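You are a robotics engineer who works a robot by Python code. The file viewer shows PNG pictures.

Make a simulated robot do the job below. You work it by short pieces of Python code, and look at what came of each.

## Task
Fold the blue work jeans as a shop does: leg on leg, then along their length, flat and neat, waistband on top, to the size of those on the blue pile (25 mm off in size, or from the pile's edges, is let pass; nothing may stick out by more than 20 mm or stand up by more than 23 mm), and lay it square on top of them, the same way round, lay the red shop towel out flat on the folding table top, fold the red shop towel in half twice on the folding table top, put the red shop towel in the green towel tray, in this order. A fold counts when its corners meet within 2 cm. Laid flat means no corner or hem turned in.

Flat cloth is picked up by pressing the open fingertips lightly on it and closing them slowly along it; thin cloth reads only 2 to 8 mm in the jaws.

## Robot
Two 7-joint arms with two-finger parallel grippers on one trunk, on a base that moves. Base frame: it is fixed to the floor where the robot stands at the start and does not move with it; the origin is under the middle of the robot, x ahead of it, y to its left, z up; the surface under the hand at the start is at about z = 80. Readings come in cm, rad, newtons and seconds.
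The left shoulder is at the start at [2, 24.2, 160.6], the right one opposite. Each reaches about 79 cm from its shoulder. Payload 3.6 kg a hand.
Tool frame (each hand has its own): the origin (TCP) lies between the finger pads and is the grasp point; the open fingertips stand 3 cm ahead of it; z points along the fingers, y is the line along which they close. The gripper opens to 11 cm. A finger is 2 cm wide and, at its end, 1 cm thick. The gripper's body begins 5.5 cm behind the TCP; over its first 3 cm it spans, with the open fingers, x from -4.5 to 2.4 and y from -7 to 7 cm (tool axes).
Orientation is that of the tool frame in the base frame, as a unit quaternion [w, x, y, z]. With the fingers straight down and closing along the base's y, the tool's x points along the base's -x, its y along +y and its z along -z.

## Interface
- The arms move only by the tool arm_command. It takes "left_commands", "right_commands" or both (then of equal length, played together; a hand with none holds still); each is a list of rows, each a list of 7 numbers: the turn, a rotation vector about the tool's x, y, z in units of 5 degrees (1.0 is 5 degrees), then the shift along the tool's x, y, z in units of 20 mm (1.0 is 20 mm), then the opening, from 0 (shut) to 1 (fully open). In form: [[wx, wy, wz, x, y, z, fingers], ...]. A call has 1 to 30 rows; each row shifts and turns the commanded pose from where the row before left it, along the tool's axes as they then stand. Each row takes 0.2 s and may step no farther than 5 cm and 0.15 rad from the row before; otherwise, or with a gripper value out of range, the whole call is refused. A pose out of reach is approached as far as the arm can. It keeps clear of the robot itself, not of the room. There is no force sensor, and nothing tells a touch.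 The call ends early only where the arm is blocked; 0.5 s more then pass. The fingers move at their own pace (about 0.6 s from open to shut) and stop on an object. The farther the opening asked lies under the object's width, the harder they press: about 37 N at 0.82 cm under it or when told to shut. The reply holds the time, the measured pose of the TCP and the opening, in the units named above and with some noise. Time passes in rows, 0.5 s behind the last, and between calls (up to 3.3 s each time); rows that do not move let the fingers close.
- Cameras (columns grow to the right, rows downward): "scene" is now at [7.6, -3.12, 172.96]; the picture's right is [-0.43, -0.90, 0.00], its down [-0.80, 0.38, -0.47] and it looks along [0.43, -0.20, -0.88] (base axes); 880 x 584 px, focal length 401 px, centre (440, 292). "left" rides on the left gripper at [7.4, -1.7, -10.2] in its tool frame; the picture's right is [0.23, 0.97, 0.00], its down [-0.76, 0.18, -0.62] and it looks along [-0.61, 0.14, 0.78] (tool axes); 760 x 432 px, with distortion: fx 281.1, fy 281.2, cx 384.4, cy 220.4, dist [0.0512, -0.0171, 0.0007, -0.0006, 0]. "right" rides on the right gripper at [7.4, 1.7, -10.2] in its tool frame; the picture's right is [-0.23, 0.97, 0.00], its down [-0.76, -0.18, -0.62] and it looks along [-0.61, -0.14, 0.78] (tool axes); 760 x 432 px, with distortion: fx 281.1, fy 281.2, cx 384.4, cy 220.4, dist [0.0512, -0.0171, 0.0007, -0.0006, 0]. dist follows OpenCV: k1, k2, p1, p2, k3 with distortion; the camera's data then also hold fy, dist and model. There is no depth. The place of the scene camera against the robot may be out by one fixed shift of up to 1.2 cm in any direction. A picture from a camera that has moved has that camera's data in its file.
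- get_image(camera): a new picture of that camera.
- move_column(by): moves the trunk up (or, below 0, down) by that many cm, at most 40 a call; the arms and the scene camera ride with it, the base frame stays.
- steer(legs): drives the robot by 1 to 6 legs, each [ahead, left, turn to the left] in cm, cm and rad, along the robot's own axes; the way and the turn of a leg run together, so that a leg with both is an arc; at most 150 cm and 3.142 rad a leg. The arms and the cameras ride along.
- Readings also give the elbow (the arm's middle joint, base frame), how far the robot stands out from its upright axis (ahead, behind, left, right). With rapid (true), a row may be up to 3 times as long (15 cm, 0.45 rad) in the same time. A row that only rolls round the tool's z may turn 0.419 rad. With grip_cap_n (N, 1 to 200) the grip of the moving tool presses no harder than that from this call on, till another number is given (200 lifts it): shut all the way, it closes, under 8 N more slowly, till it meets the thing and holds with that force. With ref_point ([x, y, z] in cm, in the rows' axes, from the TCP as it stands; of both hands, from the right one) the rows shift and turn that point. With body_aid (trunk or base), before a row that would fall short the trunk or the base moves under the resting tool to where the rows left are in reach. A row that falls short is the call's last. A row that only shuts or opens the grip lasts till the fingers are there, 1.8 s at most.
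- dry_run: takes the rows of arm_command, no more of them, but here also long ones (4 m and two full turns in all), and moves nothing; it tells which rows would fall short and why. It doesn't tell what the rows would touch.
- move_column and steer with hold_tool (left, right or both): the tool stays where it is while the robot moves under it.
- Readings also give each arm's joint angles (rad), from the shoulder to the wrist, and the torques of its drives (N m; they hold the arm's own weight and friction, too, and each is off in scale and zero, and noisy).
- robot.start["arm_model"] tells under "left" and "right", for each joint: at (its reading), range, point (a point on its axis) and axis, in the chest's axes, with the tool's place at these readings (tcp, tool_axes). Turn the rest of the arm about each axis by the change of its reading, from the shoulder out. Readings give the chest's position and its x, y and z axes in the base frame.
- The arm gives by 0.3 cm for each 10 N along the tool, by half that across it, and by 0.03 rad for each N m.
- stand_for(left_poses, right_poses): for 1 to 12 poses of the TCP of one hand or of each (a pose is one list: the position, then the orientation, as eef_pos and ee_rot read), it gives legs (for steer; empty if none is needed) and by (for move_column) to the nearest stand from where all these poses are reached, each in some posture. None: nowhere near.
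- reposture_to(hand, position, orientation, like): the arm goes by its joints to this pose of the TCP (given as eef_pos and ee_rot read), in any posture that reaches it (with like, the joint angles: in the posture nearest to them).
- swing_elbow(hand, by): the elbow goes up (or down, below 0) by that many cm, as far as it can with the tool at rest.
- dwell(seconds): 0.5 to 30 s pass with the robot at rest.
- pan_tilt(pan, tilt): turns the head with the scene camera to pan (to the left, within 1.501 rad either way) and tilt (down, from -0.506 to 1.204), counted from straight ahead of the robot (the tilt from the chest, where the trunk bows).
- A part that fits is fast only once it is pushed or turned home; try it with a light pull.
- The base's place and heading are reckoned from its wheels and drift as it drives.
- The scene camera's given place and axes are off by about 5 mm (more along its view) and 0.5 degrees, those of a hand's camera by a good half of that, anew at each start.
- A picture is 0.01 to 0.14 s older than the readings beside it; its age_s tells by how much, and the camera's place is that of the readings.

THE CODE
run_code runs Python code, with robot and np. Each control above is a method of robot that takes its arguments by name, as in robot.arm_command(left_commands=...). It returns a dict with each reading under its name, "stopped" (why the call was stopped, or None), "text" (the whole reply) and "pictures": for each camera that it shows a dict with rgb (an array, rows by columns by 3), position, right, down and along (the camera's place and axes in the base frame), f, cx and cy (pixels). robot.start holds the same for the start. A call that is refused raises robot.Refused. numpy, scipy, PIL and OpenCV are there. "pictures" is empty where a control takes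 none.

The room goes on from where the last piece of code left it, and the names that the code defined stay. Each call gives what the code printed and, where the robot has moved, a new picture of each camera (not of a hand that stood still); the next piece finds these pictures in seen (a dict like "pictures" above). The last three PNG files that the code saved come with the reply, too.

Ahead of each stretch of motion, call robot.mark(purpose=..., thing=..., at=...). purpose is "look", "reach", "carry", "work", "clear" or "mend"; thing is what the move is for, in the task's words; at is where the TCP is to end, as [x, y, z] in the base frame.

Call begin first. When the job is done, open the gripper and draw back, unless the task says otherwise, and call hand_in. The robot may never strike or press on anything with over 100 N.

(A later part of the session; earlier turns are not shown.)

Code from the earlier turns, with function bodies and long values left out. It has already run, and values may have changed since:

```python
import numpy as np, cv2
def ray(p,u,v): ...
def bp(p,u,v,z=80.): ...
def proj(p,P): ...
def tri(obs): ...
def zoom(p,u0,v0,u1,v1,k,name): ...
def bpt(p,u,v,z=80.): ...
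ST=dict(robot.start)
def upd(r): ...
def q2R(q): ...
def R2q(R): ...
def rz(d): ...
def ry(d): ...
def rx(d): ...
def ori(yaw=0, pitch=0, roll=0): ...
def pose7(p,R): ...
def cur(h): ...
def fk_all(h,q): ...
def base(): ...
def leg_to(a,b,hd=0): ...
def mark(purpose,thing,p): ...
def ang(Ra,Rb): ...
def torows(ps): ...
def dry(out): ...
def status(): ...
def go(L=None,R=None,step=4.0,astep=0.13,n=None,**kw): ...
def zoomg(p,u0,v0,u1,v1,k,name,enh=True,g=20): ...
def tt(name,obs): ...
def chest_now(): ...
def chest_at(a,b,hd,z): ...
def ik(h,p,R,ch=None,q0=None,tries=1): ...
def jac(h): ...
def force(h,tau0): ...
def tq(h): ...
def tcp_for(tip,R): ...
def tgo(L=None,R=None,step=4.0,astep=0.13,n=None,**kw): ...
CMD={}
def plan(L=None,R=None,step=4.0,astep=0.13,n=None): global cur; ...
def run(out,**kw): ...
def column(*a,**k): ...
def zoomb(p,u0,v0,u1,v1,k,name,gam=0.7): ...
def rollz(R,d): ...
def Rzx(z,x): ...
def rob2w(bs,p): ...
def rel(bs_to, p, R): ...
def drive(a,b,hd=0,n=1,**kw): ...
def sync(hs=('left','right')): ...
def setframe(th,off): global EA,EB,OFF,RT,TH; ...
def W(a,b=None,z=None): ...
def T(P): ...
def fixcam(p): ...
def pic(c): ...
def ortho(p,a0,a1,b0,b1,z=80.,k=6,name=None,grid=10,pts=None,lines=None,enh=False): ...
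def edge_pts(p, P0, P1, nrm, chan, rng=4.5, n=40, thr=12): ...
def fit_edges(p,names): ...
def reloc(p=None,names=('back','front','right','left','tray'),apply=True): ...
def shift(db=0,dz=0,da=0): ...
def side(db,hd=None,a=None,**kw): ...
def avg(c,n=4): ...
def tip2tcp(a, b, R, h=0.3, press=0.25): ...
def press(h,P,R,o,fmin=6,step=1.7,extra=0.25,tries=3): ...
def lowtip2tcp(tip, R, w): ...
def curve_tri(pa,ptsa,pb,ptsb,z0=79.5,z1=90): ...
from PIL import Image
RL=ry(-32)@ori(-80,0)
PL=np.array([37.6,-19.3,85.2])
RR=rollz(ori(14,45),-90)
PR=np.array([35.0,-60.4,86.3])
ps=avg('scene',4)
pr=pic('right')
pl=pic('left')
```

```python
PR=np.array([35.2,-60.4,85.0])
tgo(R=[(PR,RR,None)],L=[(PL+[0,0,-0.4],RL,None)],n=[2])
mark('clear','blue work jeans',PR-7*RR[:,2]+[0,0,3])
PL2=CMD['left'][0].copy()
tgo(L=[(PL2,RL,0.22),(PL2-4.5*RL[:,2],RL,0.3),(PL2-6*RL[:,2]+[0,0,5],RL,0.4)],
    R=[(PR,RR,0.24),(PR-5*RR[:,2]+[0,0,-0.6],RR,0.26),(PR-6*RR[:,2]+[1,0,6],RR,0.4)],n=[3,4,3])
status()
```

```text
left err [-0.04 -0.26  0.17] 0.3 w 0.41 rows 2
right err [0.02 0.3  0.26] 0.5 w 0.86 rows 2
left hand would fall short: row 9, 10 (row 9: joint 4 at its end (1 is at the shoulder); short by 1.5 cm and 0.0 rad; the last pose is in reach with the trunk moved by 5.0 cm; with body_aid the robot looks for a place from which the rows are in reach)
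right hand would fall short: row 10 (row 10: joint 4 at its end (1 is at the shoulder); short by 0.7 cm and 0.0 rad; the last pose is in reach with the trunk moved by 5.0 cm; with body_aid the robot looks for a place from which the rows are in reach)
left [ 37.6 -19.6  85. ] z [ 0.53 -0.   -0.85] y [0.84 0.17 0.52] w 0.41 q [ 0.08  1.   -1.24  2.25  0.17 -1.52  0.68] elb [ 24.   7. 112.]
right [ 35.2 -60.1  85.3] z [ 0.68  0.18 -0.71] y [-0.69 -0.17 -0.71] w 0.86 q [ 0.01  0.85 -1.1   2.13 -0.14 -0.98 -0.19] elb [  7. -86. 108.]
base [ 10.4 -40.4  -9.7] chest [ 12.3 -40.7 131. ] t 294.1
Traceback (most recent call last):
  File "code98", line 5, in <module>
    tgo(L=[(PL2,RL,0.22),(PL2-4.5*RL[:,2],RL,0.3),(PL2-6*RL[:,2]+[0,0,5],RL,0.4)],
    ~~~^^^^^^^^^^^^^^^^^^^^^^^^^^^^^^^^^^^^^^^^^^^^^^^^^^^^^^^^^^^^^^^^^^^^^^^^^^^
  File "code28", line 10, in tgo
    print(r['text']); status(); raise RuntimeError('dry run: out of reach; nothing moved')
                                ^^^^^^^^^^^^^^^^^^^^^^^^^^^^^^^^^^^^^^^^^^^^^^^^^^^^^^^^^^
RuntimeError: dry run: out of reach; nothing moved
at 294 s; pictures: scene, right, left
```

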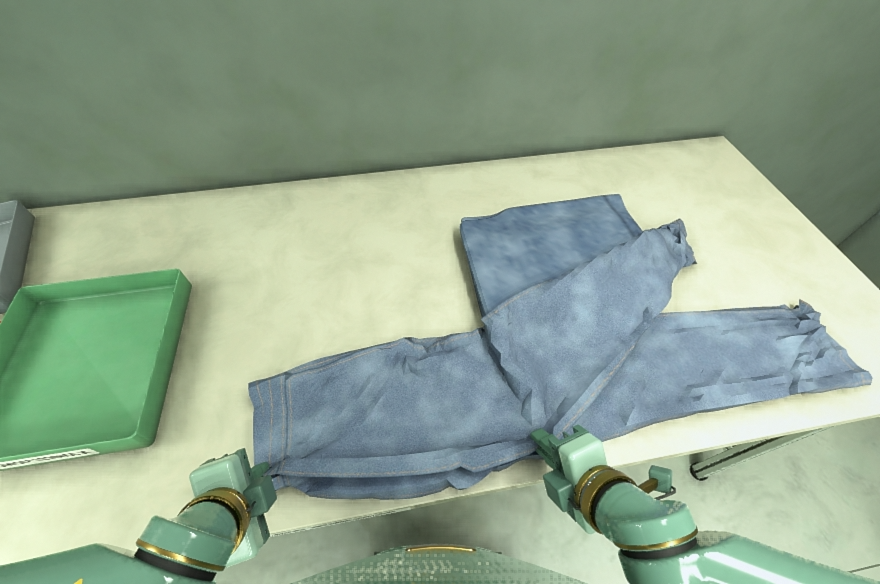

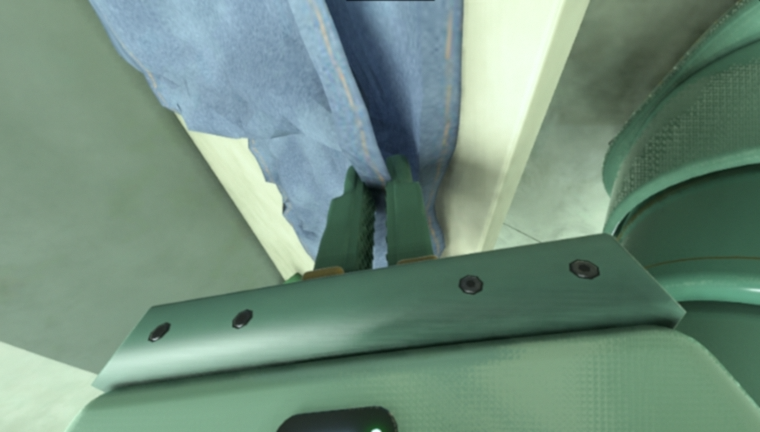

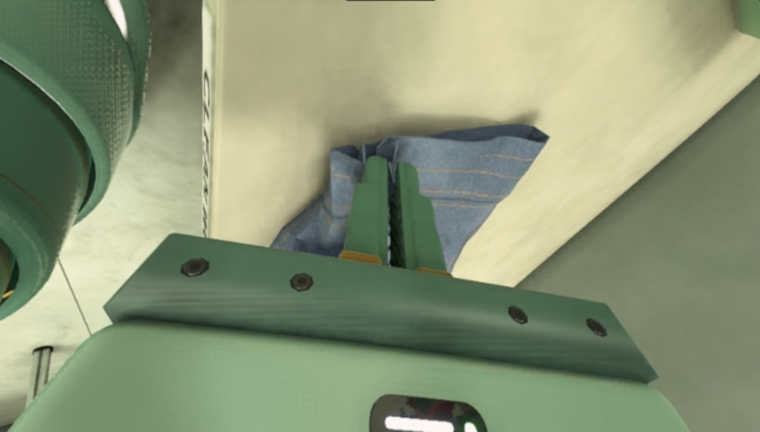

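```python
PL2=CMD['left'][0].copy()
mark('clear','blue work jeans',[40,-66,96])
tgo(L=[(PL2,RL,0.22),(PL2-4.0*RL[:,2],RL,0.3),(np.array([44,-17,95]),ry(-20)@ori(-70,0),0.4)],
    R=[(PR,RR,0.24),(PR-5*RR[:,2]+[0,0,-0.6],RR,0.26),(np.array([36,-66,95]),RR,0.4)],n=[3,4,4])
status()
```

```text
left err [ 0.21 -0.17 -0.11] 0.2 w 4.43 rows 11
right err [-0.24  0.1   0.19] 0.3 w 4.42 rows 11
left [ 44.2 -17.2  94.9] z [ 0.34  0.   -0.94] y [0.88 0.34 0.32] w 4.43 q [ 0.3   1.18 -0.94  2.43  0.97 -1.66  0.63] elb [ 28.  10. 118.]
right [ 35.8 -65.9  95.2] z [ 0.68  0.17 -0.71] y [-0.69 -0.17 -0.7 ] w 4.42 q [ 0.06  1.16 -0.97  2.45  0.15 -1.05 -0.2 ] elb [  7. -92. 116.]
base [ 10.4 -40.4  -9.7] chest [ 12.3 -40.7 131. ] t 297.2
at 297 s; pictures: scene, right, left
```

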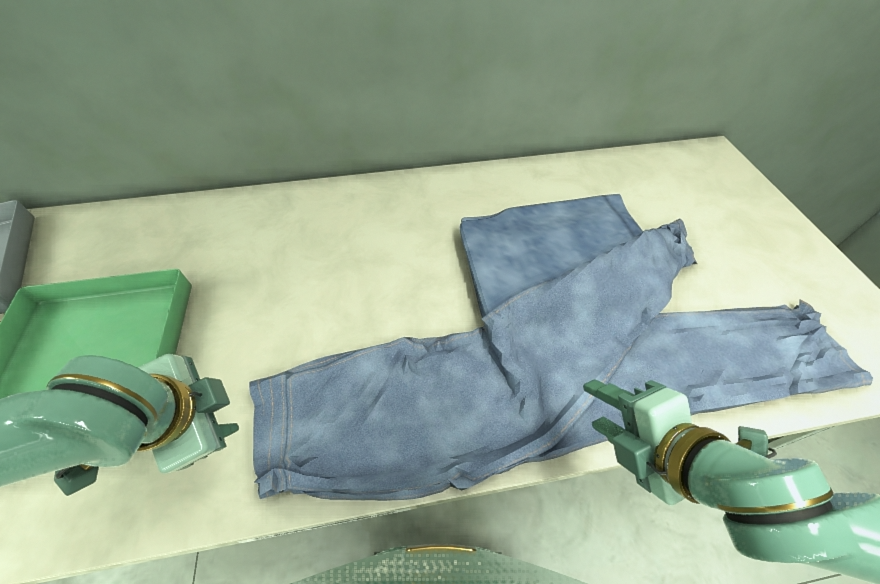

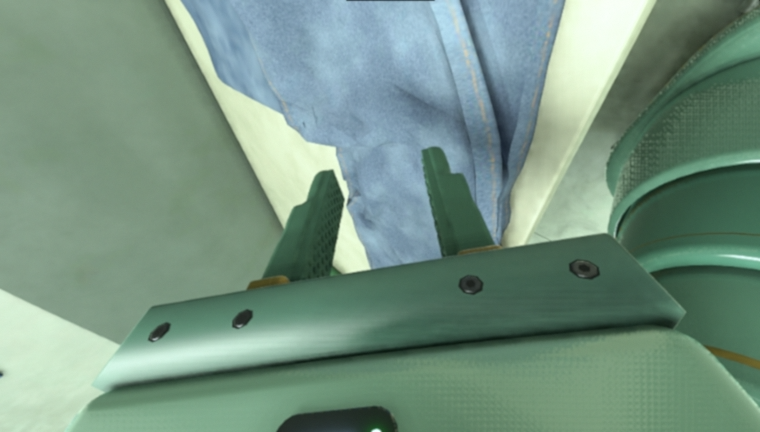

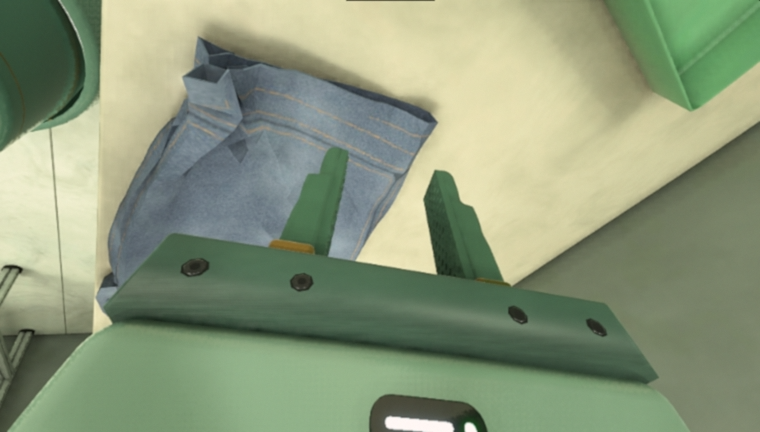

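```python
ps0=fixcam(seen['scene']) or seen['scene']
mark('reach','blue work jeans: far hem',[70,-104,92])
r=drive(6.5,-97,-22,n=1)
ps=reloc()
status()
ps=avg('scene',4)
ortho(ps,25,100,-140,-50,z=81,k=10,name='o.png',enh=True)
```

```text
base [  5.5 -96.8 -22.9] None
fit [ 0.23 -1.21  0.36]  back:24/24 med 0.07 front:9/9 med 0.28 right:40/40 med -0.01
base now [  4.2 -96.4 -22.6]
left [ 42.8 -81.6  95. ] z [ 0.34 -0.07 -0.94] y [0.94 0.13 0.32] w 4.43 q [ 0.3   1.18 -0.94  2.43  0.97 -1.65  0.63] elb [ 33. -52. 118.]
right [  23.6 -127.3   95.1] z [ 0.71  0.02 -0.71] y [-0.71 -0.01 -0.71] w 4.42 q [ 0.06  1.16 -0.97  2.45  0.15 -1.05 -0.2 ] elb [ -10. -147.  116.]
base [  4.2 -96.4 -22.6] chest [  6.4 -97.3 131. ] t 300.6
at 301 s; pictures: scene, right, left, o.png
```

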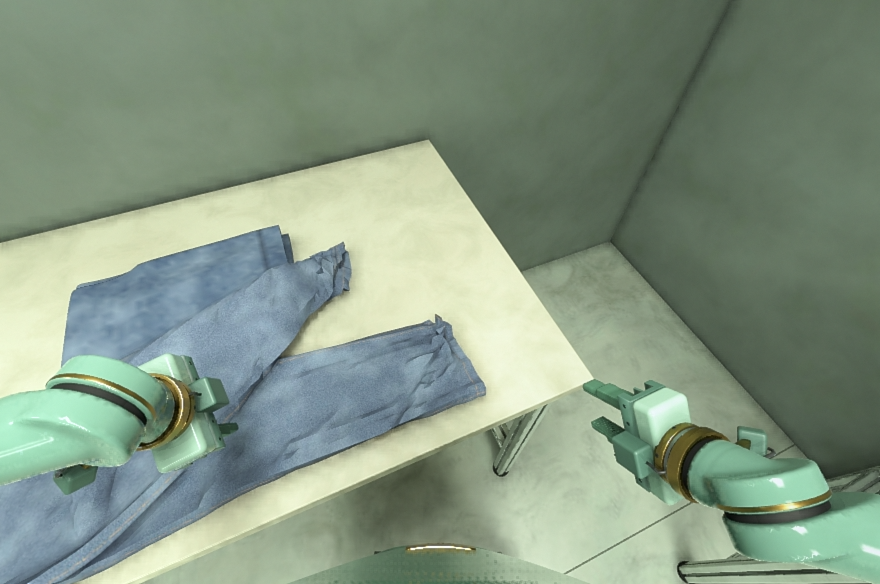

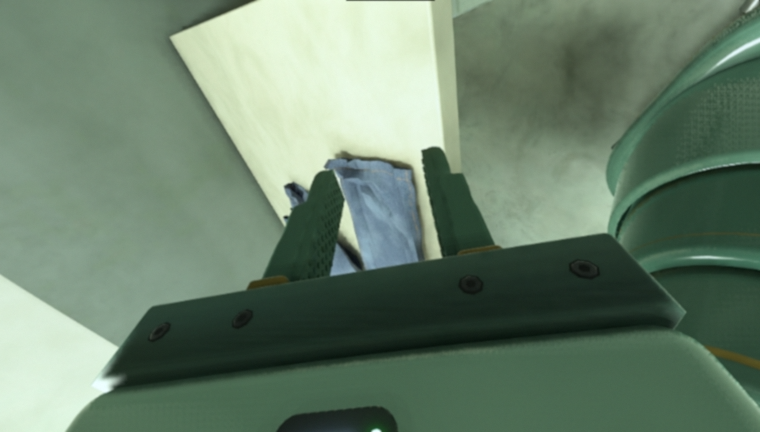

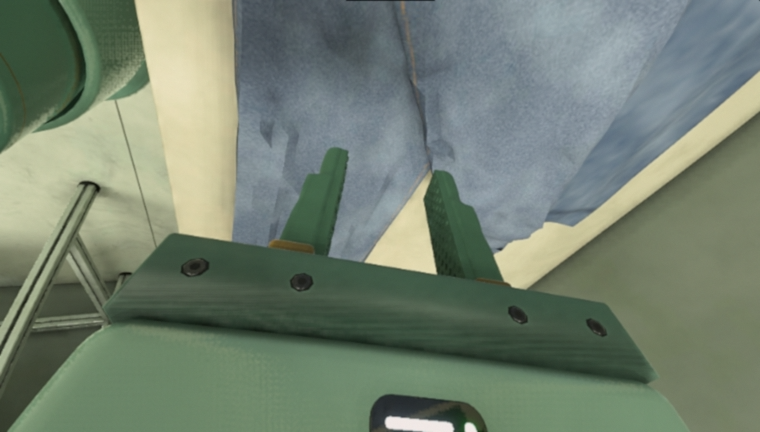

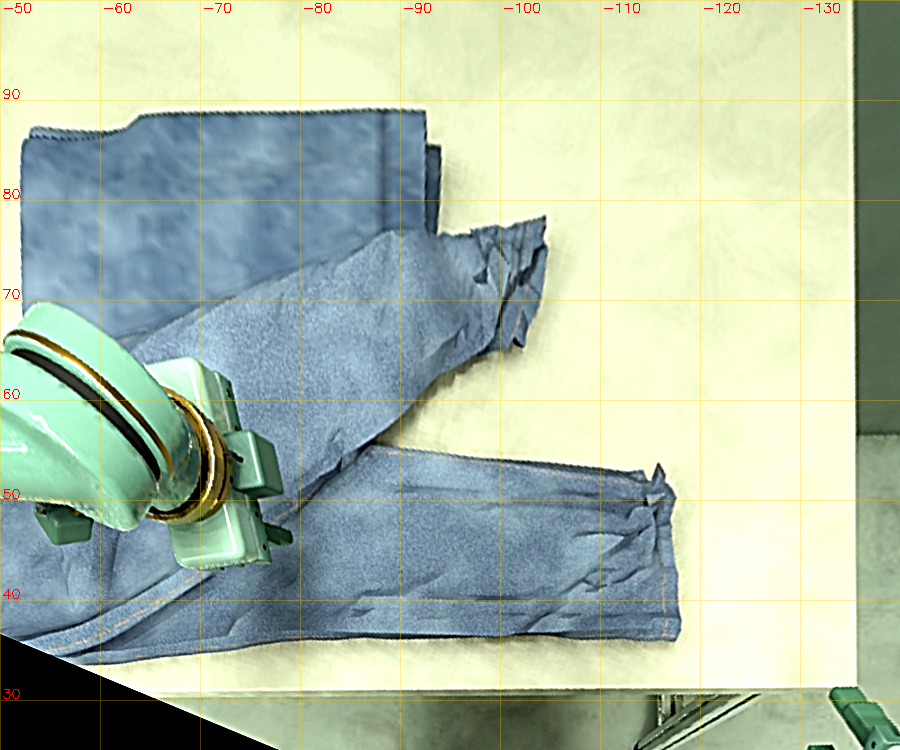

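```python
ps=avg('scene',10)
zoomb(ps,270,225,370,325,10,'z.png',gam=0.9)
zoomb(ps,390,300,500,410,9,'z2.png',gam=0.9)
```

```text
at 301 s; pictures: z.png, z2.png
```

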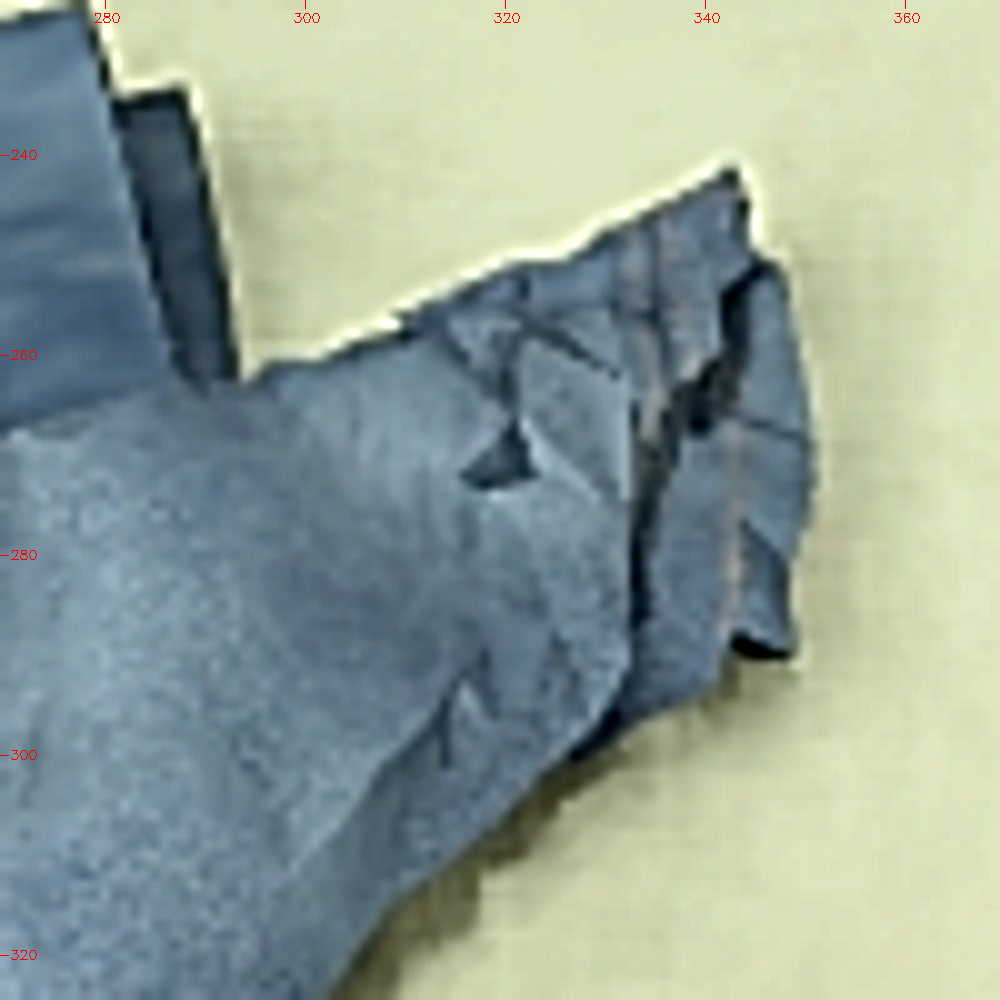

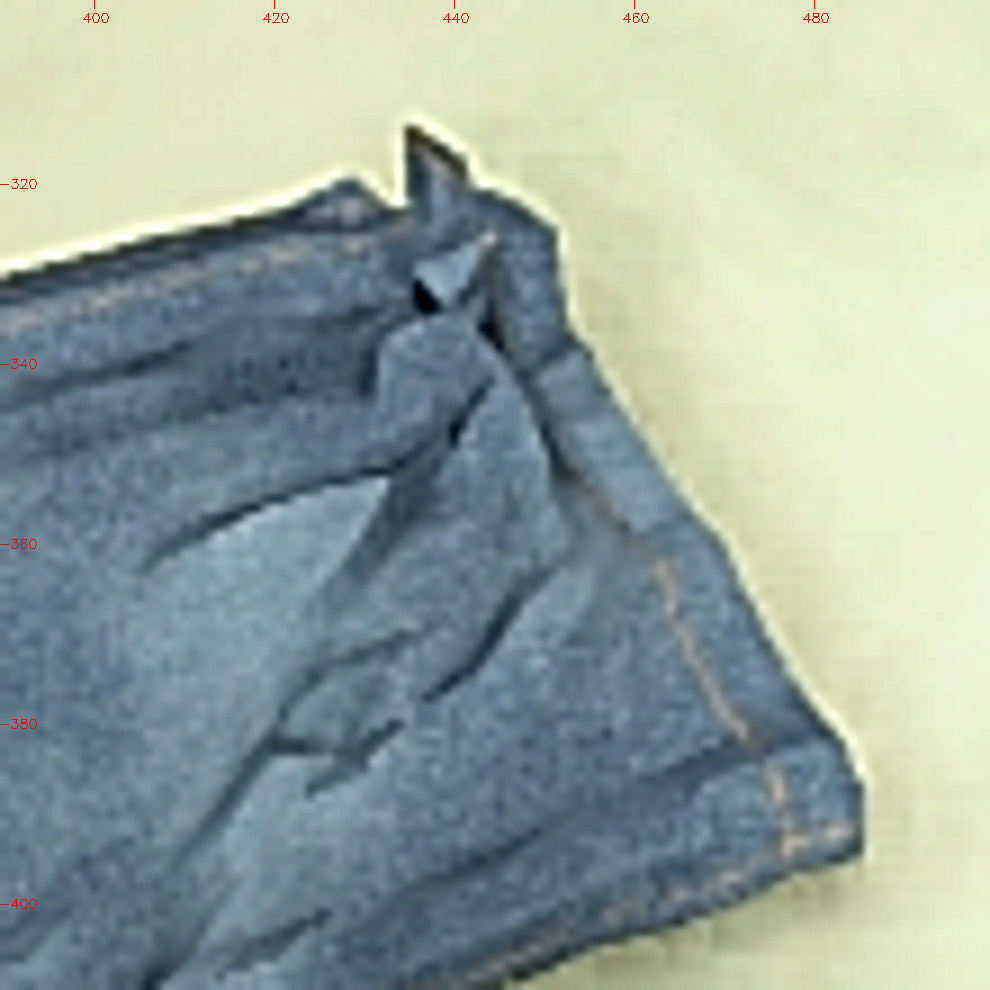

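```python
print({k:v for k,v in ST.items() if 'stand' in k or 'out' in k})
for (ba,zc) in [(4.2,131),(4.2,122),(10,131),(10,124),(10,120)]:
    ch=chest_at(ba,-96.4,-22.6,zc)
    print('base',ba,'z',zc)
    for h,p,ys in [('right',(65,-102,84),(0,20)),('left',(76,-103,84),(-20,-40))]:
        print(' ',h,[(y,pt,ik(h,np.array(p,float),ori(y,pt),ch,tries=2)[0]) for y in ys for pt in (0,15,30,45)])
```

```text
{'stands out': [33.9, 28.9, 59.0, 58.8], "left joints allow a turn about the tool's z of": [3.665, -3.316], "right joints allow a turn about the tool's z of": [4.538, -3.665], 'left hand out of reach, approached as far as the arm can': 'row 1'}
base 4.2 z 131
  right [(0, 0, 11.07), (0, 15, 8.42), (0, 30, 6.29), (0, 45, 4.94), (20, 0, 11.07), (20, 15, 8.21), (20, 30, 5.83), (20, 45, 4.26)]
  left [(-20, 0, 7.72), (-20, 15, 4.77), (-20, 30, 2.32), (-20, 45, 0.76), (-40, 0, 7.72), (-40, 15, 4.88), (-40, 30, 2.56), (-40, 45, 1.15)]
base 4.2 z 122
  right [(0, 0, 8.34), (0, 15, 5.44), (0, 30, 2.95), (0, 45, 1.11), (20, 0, 8.34), (20, 15, 5.13), (20, 30, 2.26), (20, 45, 0.01)]
  left [(-20, 0, 4.6), (-20, 15, 1.31), (-20, 30, 0.0), (-20, 45, 0.0), (-40, 0, 4.59), (-40, 15, 1.42), (-40, 30, 0.0), (-40, 45, 0.0)]
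base 10 z 131
  right [(0, 0, 7.11), (0, 15, 4.37), (0, 30, 2.14), (0, 45, 0.75), (20, 0, 7.11), (20, 15, 4.07), (20, 30, 1.46), (20, 45, 0.0)]
  left [(-20, 0, 4.0), (-20, 15, 0.92), (-20, 30, 0.0), (-20, 45, 0.0), (-40, 0, 4.0), (-40, 15, 0.98), (-40, 30, 0.0), (-40, 45, 0.0)]
base 10 z 124
  right [(0, 0, 4.97), (0, 15, 2.08), (0, 30, 0.0), (0, 45, 0.0), (20, 0, 4.97), (20, 15, 1.69), (20, 30, 0.0), (20, 45, 0.01)]
  left [(-20, 0, 1.47), (-20, 15, 0.0), (-20, 30, 0.0), (-20, 45, 0.0), (-40, 0, 1.47), (-40, 15, 0.0), (-40, 30, 0.0), (-40, 45, 0.0)]
base 10 z 120
  right [(0, 0, 4.03), (0, 15, 1.11), (0, 30, 0.0), (0, 45, 0.0), (20, 0, 4.04), (20, 15, 0.67), (20, 30, 0.0), (20, 45, 0.0)]
  left [(-20, 0, 0.31), (-20, 15, 0.0), (-20, 30, 0.0), (-20, 45, 0.0), (-40, 0, 0.31), (-40, 15, 0.0), (-40, 30, 0.0), (-40, 45, 0.0)]
at 301 s; pictures: none, as the robot has not moved
```

```python
PL=np.array([69,-101,95.]); RL=ori(-25,28)
PR=np.array([42,-122,98.]); RR=ori(25,30)
print(ik('left',PL,RL),ik('right',PR,RR))
mark('reach','blue work jeans: far hem',PL)
tgo(L=[(PL,RL,0.7)],R=[(PR,RR,0.6)],step=4,astep=0.14)
status()
pl=avg('left',4)
zoomb(pl,230,0,560,200,3,'z.png',gam=0.8)
```

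```text
(0.0, array([ 0.85,  0.39, -0.8 ,  1.25,  0.95, -1.45,  0.95])) (0.0, array([ 0.64,  0.55, -0.89,  1.95,  1.2 , -1.58,  0.63]))
left err [ 0.02  0.07 -0.17] 0.3 w 7.73 rows 10
right err [ 0.05  0.21 -0.09] 0.2 w 6.62 rows 10
left [  69.  -100.9   94.8] z [ 0.42 -0.2  -0.88] y [ 0.43  0.9  -0.  ] w 7.73 q [ 0.83  0.38 -0.76  1.26  0.93 -1.47  0.93] elb [ 42. -75. 111.]
right [  42.  -121.8   97.9] z [ 0.45  0.21 -0.87] y [-0.42  0.91  0.  ] w 6.62 q [ 0.54  0.47 -0.75  1.95  1.19 -1.69  0.57] elb [   8. -138.  106.]
base [  4.3 -96.4 -22.6] chest [  6.5 -97.1 131. ] t 304.3
at 304 s; pictures: scene, right, left, z.png
```

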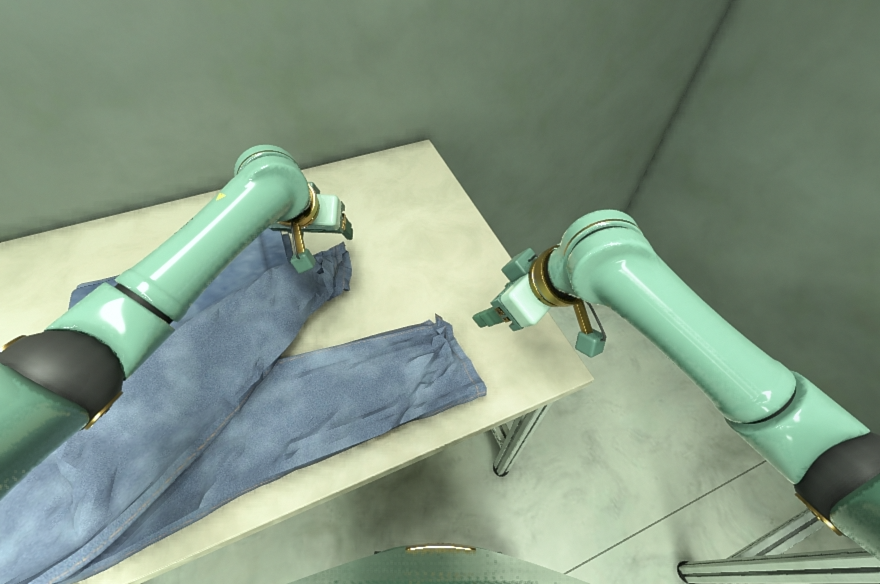

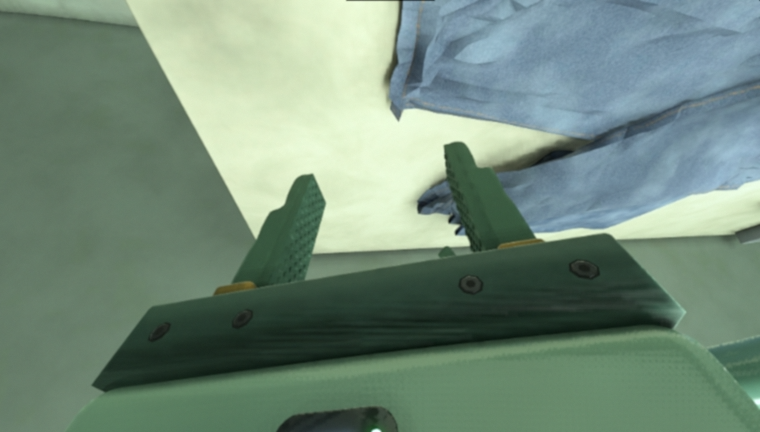

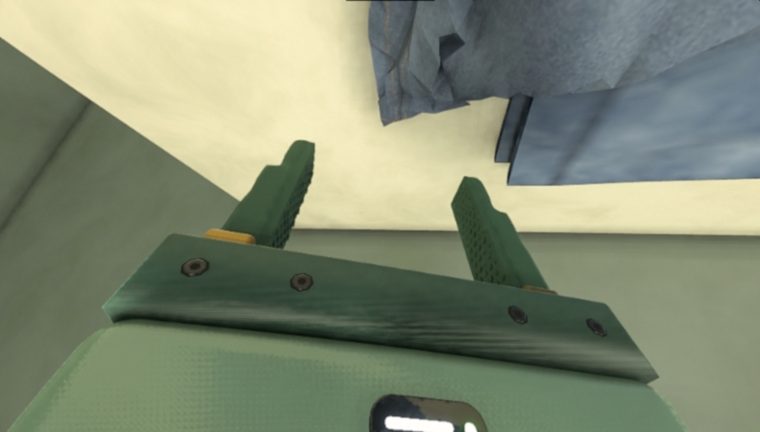

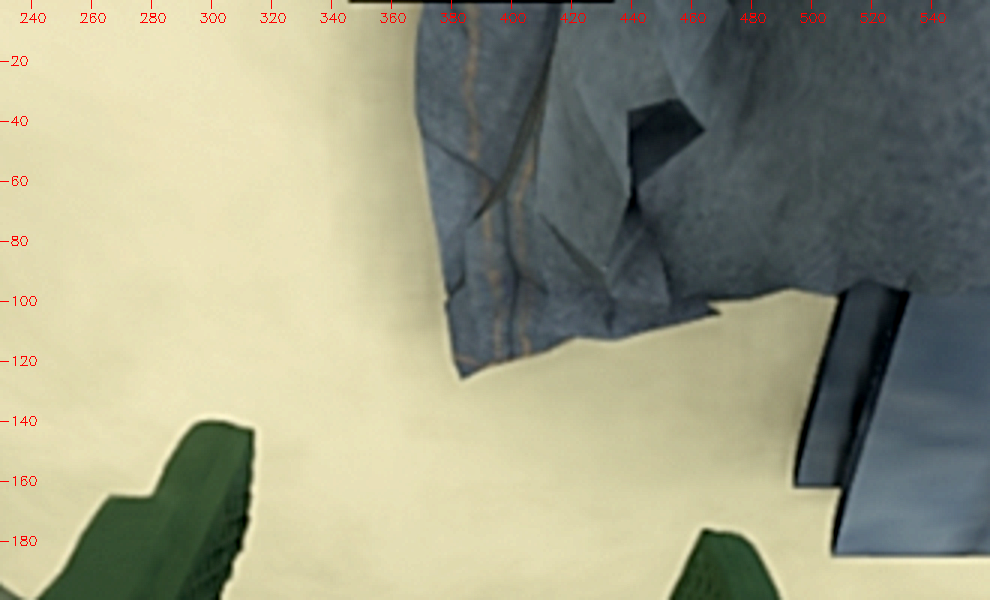

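```python
def seam(p,u0,v0,u1,v1,k,name,gain=6):
    f=p['rgb'].astype(np.float32)[v0:v1,u0:u1]
    f=cv2.resize(f,None,fx=k,fy=k,interpolation=cv2.INTER_CUBIC)
    c=(f[...,0]-f[...,2])/(f.sum(-1)/3+10)
    c0=cv2.medianBlur(np.clip(c*200+128,0,255).astype(np.uint8),int(k*9)//2*2+1).astype(np.float32)
    d=np.clip((c*200+128-c0)*gain/255,0,1)[...,None]
    g=255*np.clip(f/255*1.25,0,1)**0.8
    im=(g*(1-d)+d*np.array([255,60,0])).astype(np.uint8)
    for u in range((u0//20+1)*20,u1,20): cv2.putText(im,str(u),(int((u-u0)*k)-12,14),0,0.45,(255,0,255),1)
    for v in range((v0//20+1)*20,v1,20): cv2.putText(im,str(v),(2,int((v-v0)*k)+4),0,0.45,(255,0,255),1)
    Image.fromarray(im).save(name)
pl=avg('left',12); ps=avg('scene',16); pr=avg('right',12)
seam(pl,350,0,660,140,4,'z.png',8)
seam(ps,180,225,370,440,5,'z2.png',10)
seam(pr,400,60,760,260,3,'z3.png',8)
```

```text
at 304 s; pictures: z.png, z2.png, z3.png
```

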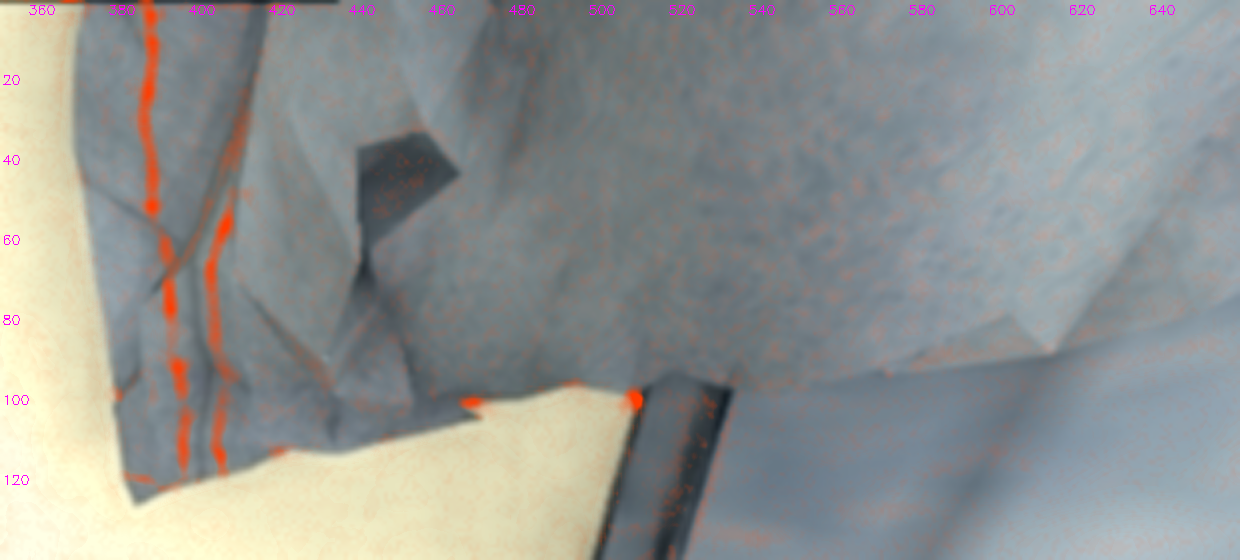

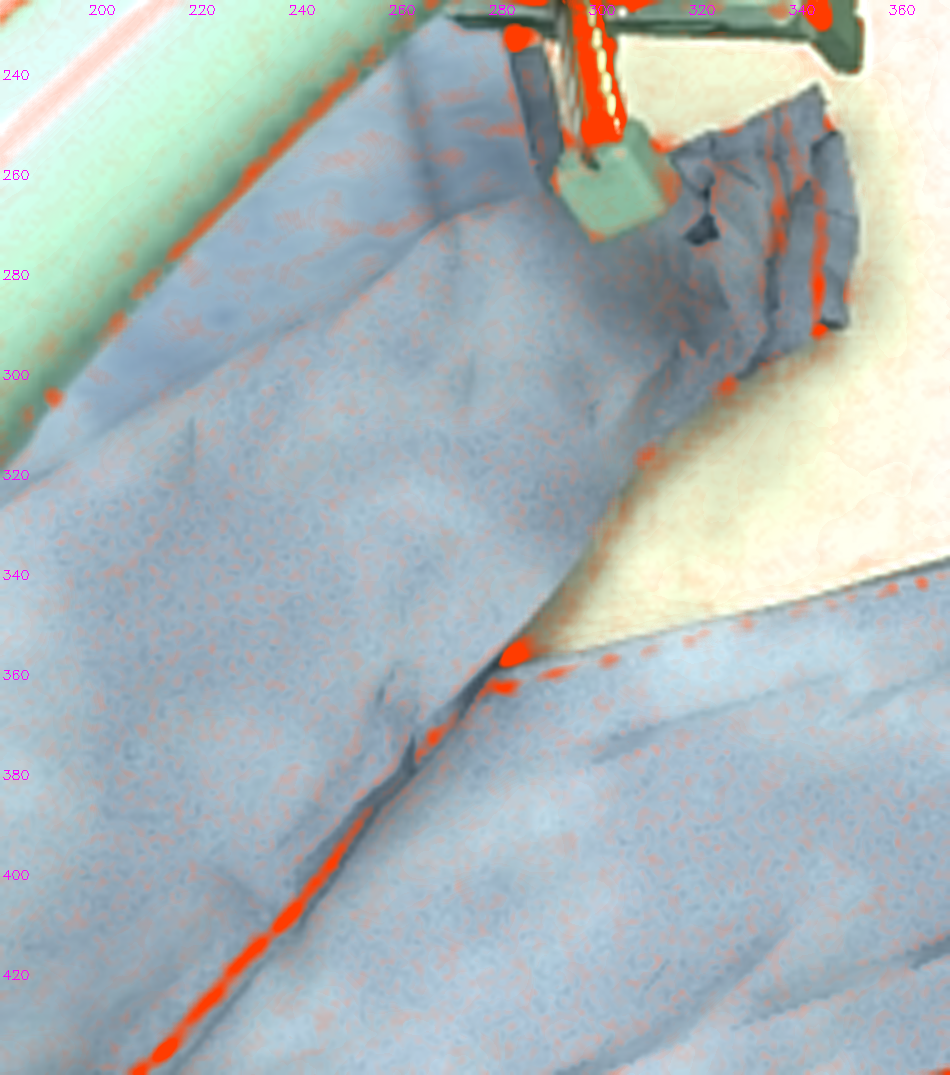

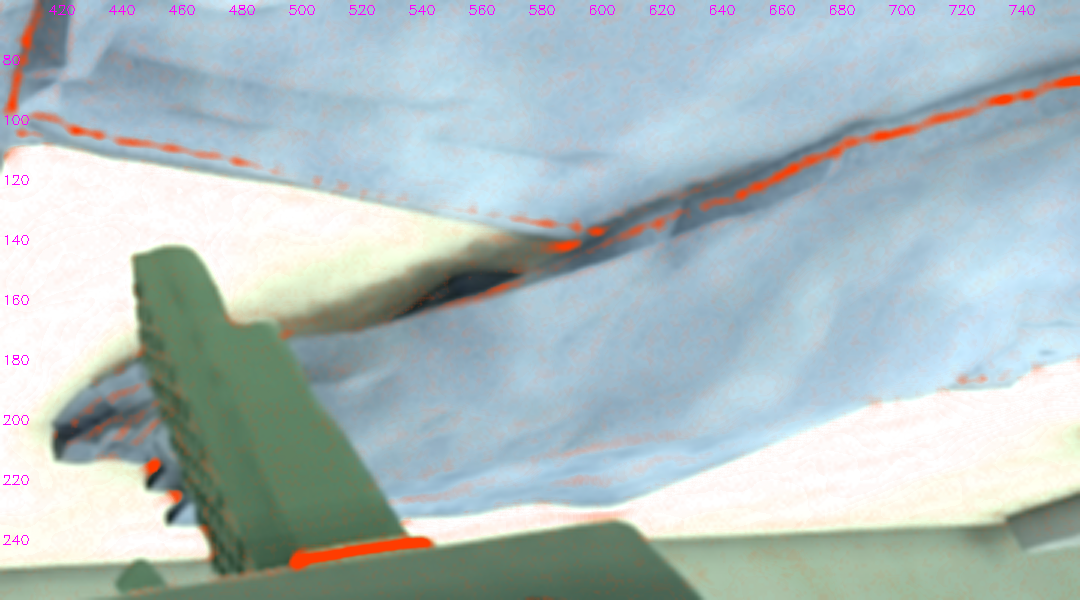

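```python
pl1=pl
PL=np.array([64.5,-104,91.5]); RL=ori(-8,20)
print(ik('left',PL,RL))
mark('look','blue work jeans: far hem',PL)
tgo(L=[(PL,RL,1.0)],step=2.5,astep=0.1)
pl=avg('left',12)
seam(pl,330,0,660,240,3.5,'z.png',8)
zoomb(pl,330,0,600,240,4,'z2.png',gam=0.8)
```

```text
(0.0, array([ 0.81,  0.2 , -0.75,  1.15,  0.86, -1.69,  1.34]))
left err [ 0.1  -0.06 -0.19] 0.3 w 10.97 rows 4
at 306 s; pictures: scene, left, z.png, z2.png
```

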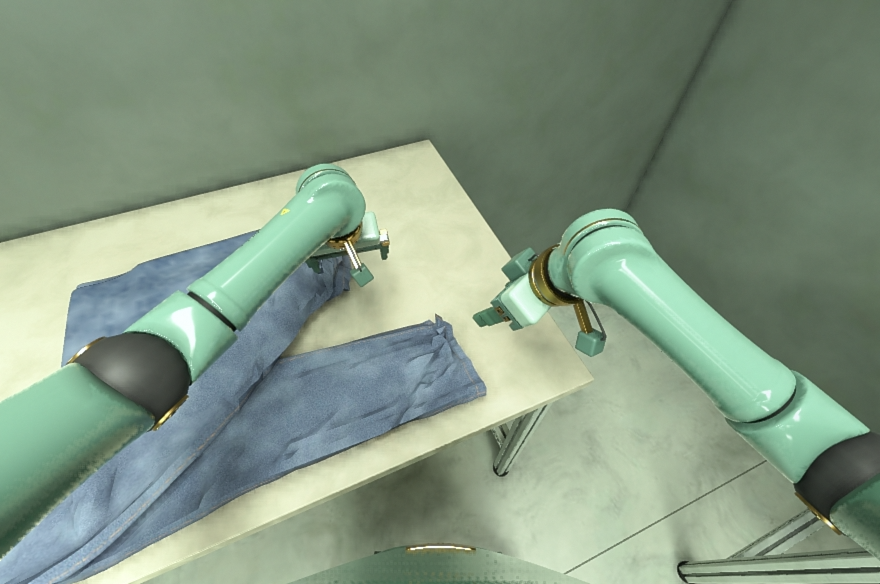

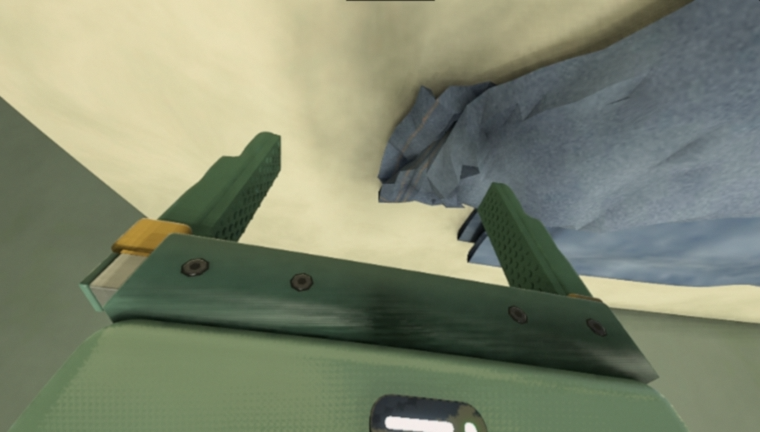

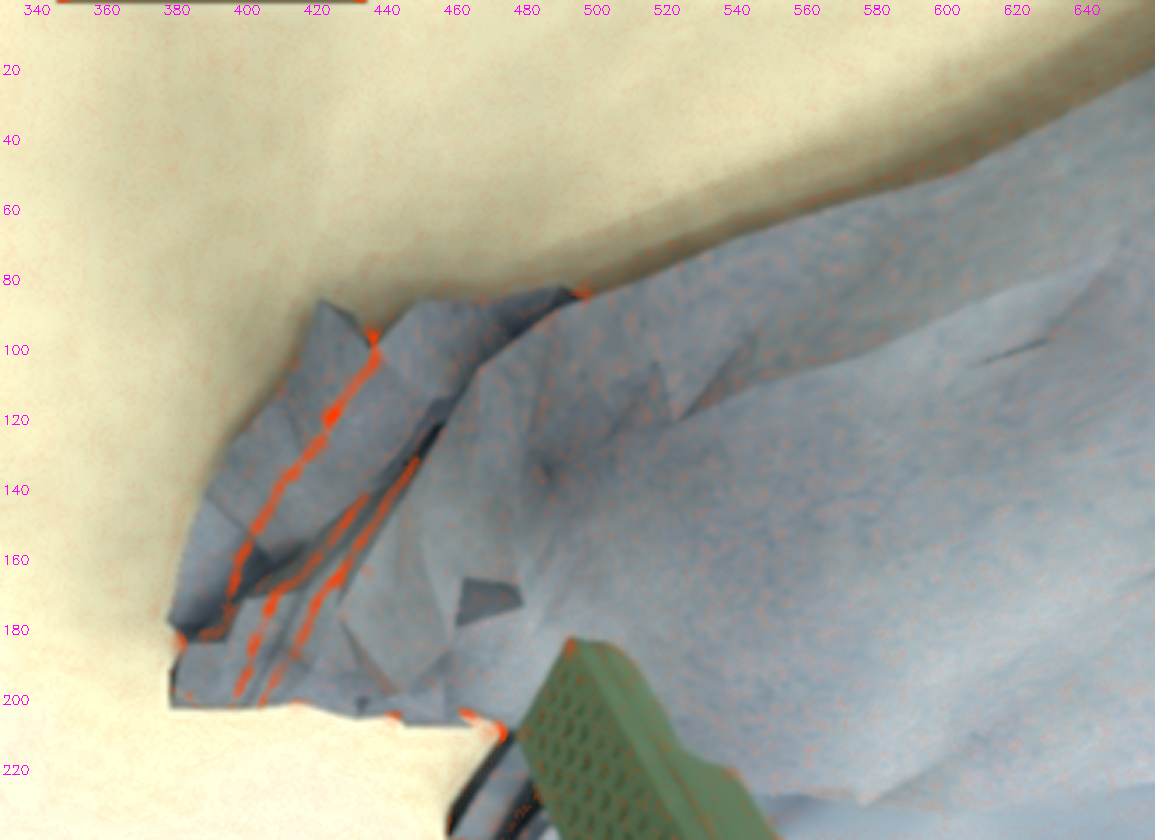

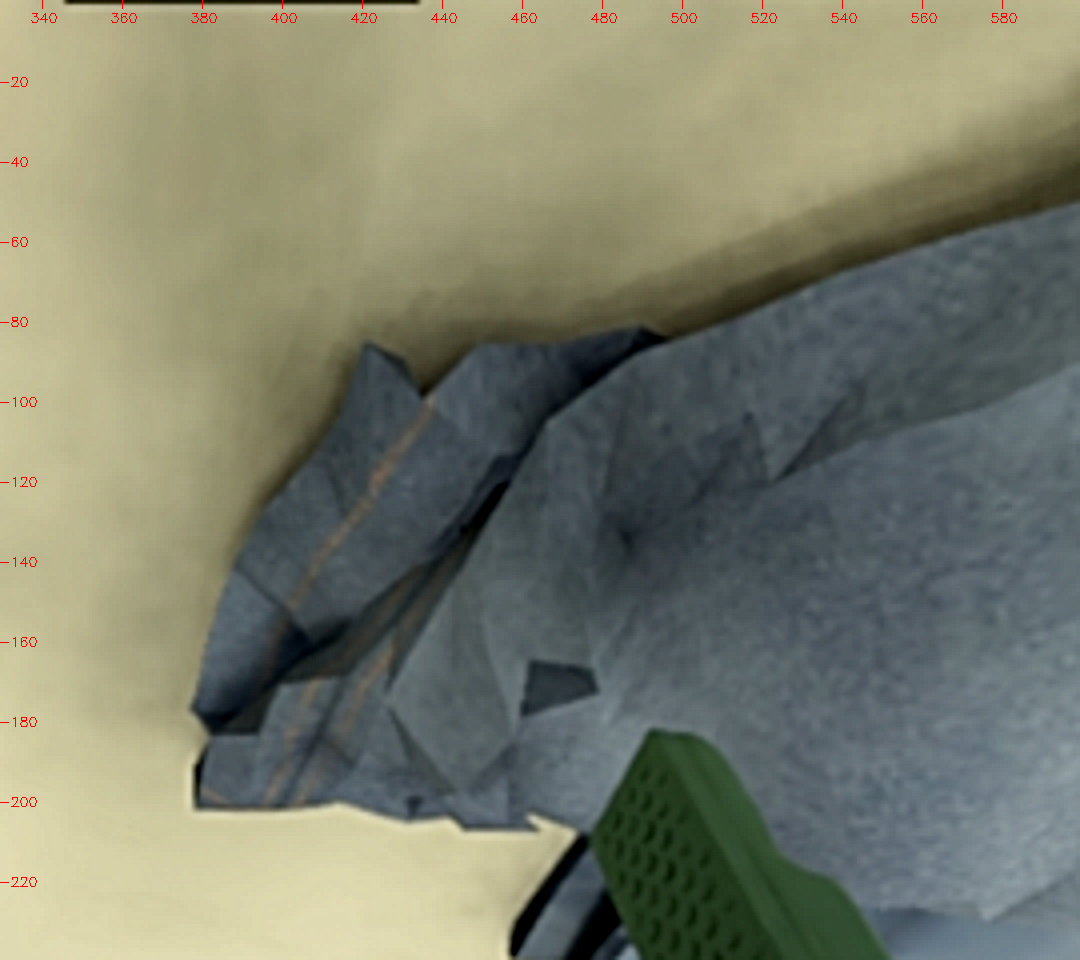

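```python
tt('X',[(pl1,383.5,125.5),(pl,378,201),(ps,343,241)])
tt('X l only',[(pl1,383.5,125.5),(pl,378,201)])
tt('far edge',[(pl1,469,104),(pl,464,206.5)])
tt('stitch2',[(pl1,405,118),(pl,404,201),(ps,331,247)])
tt('Y',[(pl1,378,99),(pl,378,177),(ps,347,251)])
tt('Acrease',[(pl1,370,44),(pl,388,142),(ps,351,268)])
tt('bump',[(pl1,409,72),(pl,427,177)])
tt('bump2',[(pl1,464,43),(pl,479,172),(ps,316,272)])
tt('near end',[(pl,421,85),(ps,349,289)])
tt('step',[(pl1,400,60),(pl,399,170),(ps,340,261)])
```

```text
X [  77.9 -104.4   81.4] [(0.6, 1.0), (-0.9, 0.5), (0.0, 0.8)]
X l only [  77.5 -104.4   81.6] [(0.1, -0.2), (-0.1, 0.1)]
far edge [ 73.8 -96.9  83.9] [(0.4, -0.7), (-0.4, 0.4)]
stitch2 [  76.  -101.8   82.5] [(1.9, 0.4), (-0.1, 1.6), (1.1, 0.7)]
Y [  76.  -104.6   79.9] [(0.9, 0.6), (-0.6, 1.9), (0.6, 1.1)]
Acrease [  71.  -104.    80.2] [(-0.7, 2.0), (-0.4, 1.2), (-0.1, 1.2)]
bump [  70.8 -100.7   83.6] [(0.4, -0.9), (-0.5, 0.6)]
bump2 [ 69.1 -97.4  84.3] [(-1.1, 0.3), (-1.1, 2.1), (-0.2, 1.0)]
near end [  64.1 -102.4   82.6] [(1.6, 2.5), (0.8, 0.4)]
step [  72.6 -102.4   81.2] [(-5.9, 11.6), (5.0, -3.0), (0.1, 2.0)]
at 306 s; pictures: none, as the robot has not moved
```

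```python
E=np.array([76.1,-101.6,82.5]); n=np.array([np.cos(np.radians(25)),np.sin(np.radians(25)),0])
def Rg(yaw,pitch,roll): return ori(yaw,pitch,roll)
print(Rg(-65,15,20)[:,2].round(2),Rg(-65,15,-20)[:,2].round(2))
for bs in [(10.5,-98,-30),(10.5,-98,-36),(10.5,-99,-42)]:
  for zc in (131,126):
    ch=chest_at(*bs,zc); out=[]
    for pt,rl in [(15,0),(15,15),(15,-15),(20,-25),(20,25)]:
        R=Rg(-65,pt,rl); tip=E-1.2*n+[0,0,-0.6]
        out.append((pt,rl,ik('left',tip-3*R[:,2],R,ch,tries=2)[0]))
    RLf=Rg(-90,10,-35); RRf=rollz(ori(5,45),-90)
    RLf2=Rg(-90,10,35)
    print(bs,zc,out,'end L',ik('left',np.array([53,-116,85.]),RLf,ch,tries=2)[0],ik('left',np.array([53,-116,85.]),RLf2,ch,tries=2)[0],'R',ik('right',np.array([36,-116,85.]),RRf,ch,tries=3))
```

```text
[ 0.41 -0.08 -0.91] [-0.21 -0.36 -0.91]
(10.5, -98, -30) 131 [(15, 0, 0.0), (15, 15, 0.0), (15, -15, 0.36), (20, -25, 2.23), (20, 25, 0.0)] end L 0.0 0.0 R (0.0, array([ 0.47,  0.56, -1.52,  1.95,  0.05, -1.13, -0.15]))
(10.5, -98, -30) 126 [(15, 0, 0.0), (15, 15, 0.0), (15, -15, 0.0), (20, -25, 0.29), (20, 25, 0.0)] end L 0.0 0.0 R (0.0, array([ 0.55,  0.59, -1.53,  2.13,  0.19, -1.31, -0.12]))
(10.5, -98, -36) 131 [(15, 0, 0.0), (15, 15, 0.0), (15, -15, 0.0), (20, -25, 0.79), (20, 25, 0.0)] end L 0.0 0.0 R (0.0, array([ 0.58,  0.49, -1.61,  1.9 ,  0.1 , -1.09, -0.18]))
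(10.5, -98, -36) 126 [(15, 0, 0.0), (15, 15, 0.0), (15, -15, 0.0), (20, -25, 0.0), (20, 25, 0.0)] end L 0.0 0.0 R (0.0, array([ 0.6 ,  0.52, -1.56,  2.08,  0.24, -1.26, -0.21]))
(10.5, -99, -42) 131 [(15, 0, 0.0), (15, 15, 0.0), (15, -15, 0.0), (20, -25, 0.0), (20, 25, 0.0)] end L 0.0 0.0 R (0.0, array([ 0.58,  0.4 , -1.62,  1.84,  0.15, -1.06, -0.3 ]))
(10.5, -99, -42) 126 [(15, 0, 0.0), (15, 15, 0.0), (15, -15, 0.0), (20, -25, 0.0), (20, 25, 0.0)] end L 0.0 0.0 R (0.0, array([ 0.65,  0.42, -1.6 ,  2.02,  0.28, -1.24, -0.28]))
at 306 s; pictures: none, as the robot has not moved
```

```python
print(bpt(ps,500,474,2).round(1),bpt(ps,545,407,2).round(1), bpt(ps,680,572,2).round(1))
print(robot.start.get('stands out'))
for bs in [(9,-97,-40),(9.5,-97.5,-42)]:
  for zc in (131,128):
    ch=chest_at(*bs,zc); out=[]
    for pt,rl in [(15,-10),(15,-15),(20,-20),(20,-25)]:
        R=Rg(-65,pt,rl); tip=E-1.2*n+[0,0,-0.6]
        out.append((pt,rl,ik('left',tip-3*R[:,2],R,ch,tries=2)[0]))
    print(bs,zc,out)
```

```text
[  34.8 -130.3    2. ] [  48.7 -155.9    2. ] [  -9.1 -166.4    2. ]
[46.2, 27.0, 30.4, 33.5]
(9, -97, -40) 131 [(15, -10, 0.0), (15, -15, 0.0), (20, -20, 0.0), (20, -25, 0.98)]
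(9, -97, -40) 128 [(15, -10, 0.0), (15, -15, 0.0), (20, -20, 0.0), (20, -25, 0.0)]
(9.5, -97.5, -42) 131 [(15, -10, 0.0), (15, -15, 0.0), (20, -20, 0.0), (20, -25, 0.19)]
(9.5, -97.5, -42) 128 [(15, -10, 0.0), (15, -15, 0.0), (20, -20, 0.0), (20, -25, 0.0)]
at 306 s; pictures: none, as the robot has not moved
```

```python
mark('reach','blue work jeans: far hem corner',E+[0,0,2.5])
r=drive(9,-97,-40,hold_tool='left')
ps=reloc()
status()
RG=Rg(-65,20,-18); tipG=E-1.0*n+[0,0,-0.5]; PG=tipG-3*RG[:,2]
print(PG.round(1),RG[:,2].round(2),RG[:,1].round(2),ik('left',PG,RG))
```

```text
base [  9.  -97.3 -40.7] None
fit [ 0.33 -0.29  0.15]  back:15/15 med 0.05 front:5/7 med 0.46 right:38/40 med 0.00
base now [  8.7 -97.2 -40.4]
left [  64.2 -104.1   91.3] z [ 0.34 -0.05 -0.94] y [0.15 0.99 0.  ] w 10.97 q [ 0.42  0.59 -0.54  1.74  0.99 -1.91  1.7 ] elb [ 47. -76. 107.]
right [  36.9 -132.4   98. ] z [ 0.49  0.07 -0.87] y [-0.13  0.99  0.  ] w 6.62 q [ 0.54  0.47 -0.75  1.95  1.19 -1.69  0.57] elb [  -0. -137.  107.]
base [  8.7 -97.2 -40.4] chest [ 10.5 -98.2 131.1] t 308.8
[  75.6 -100.7   84.7] [-0.14 -0.43 -0.89] [ 0.91  0.31 -0.29] (0.0, array([ 0.82,  0.47, -0.19,  0.47,  1.42, -1.53, -0.53]))
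at 309 s; pictures: scene, right, left
```

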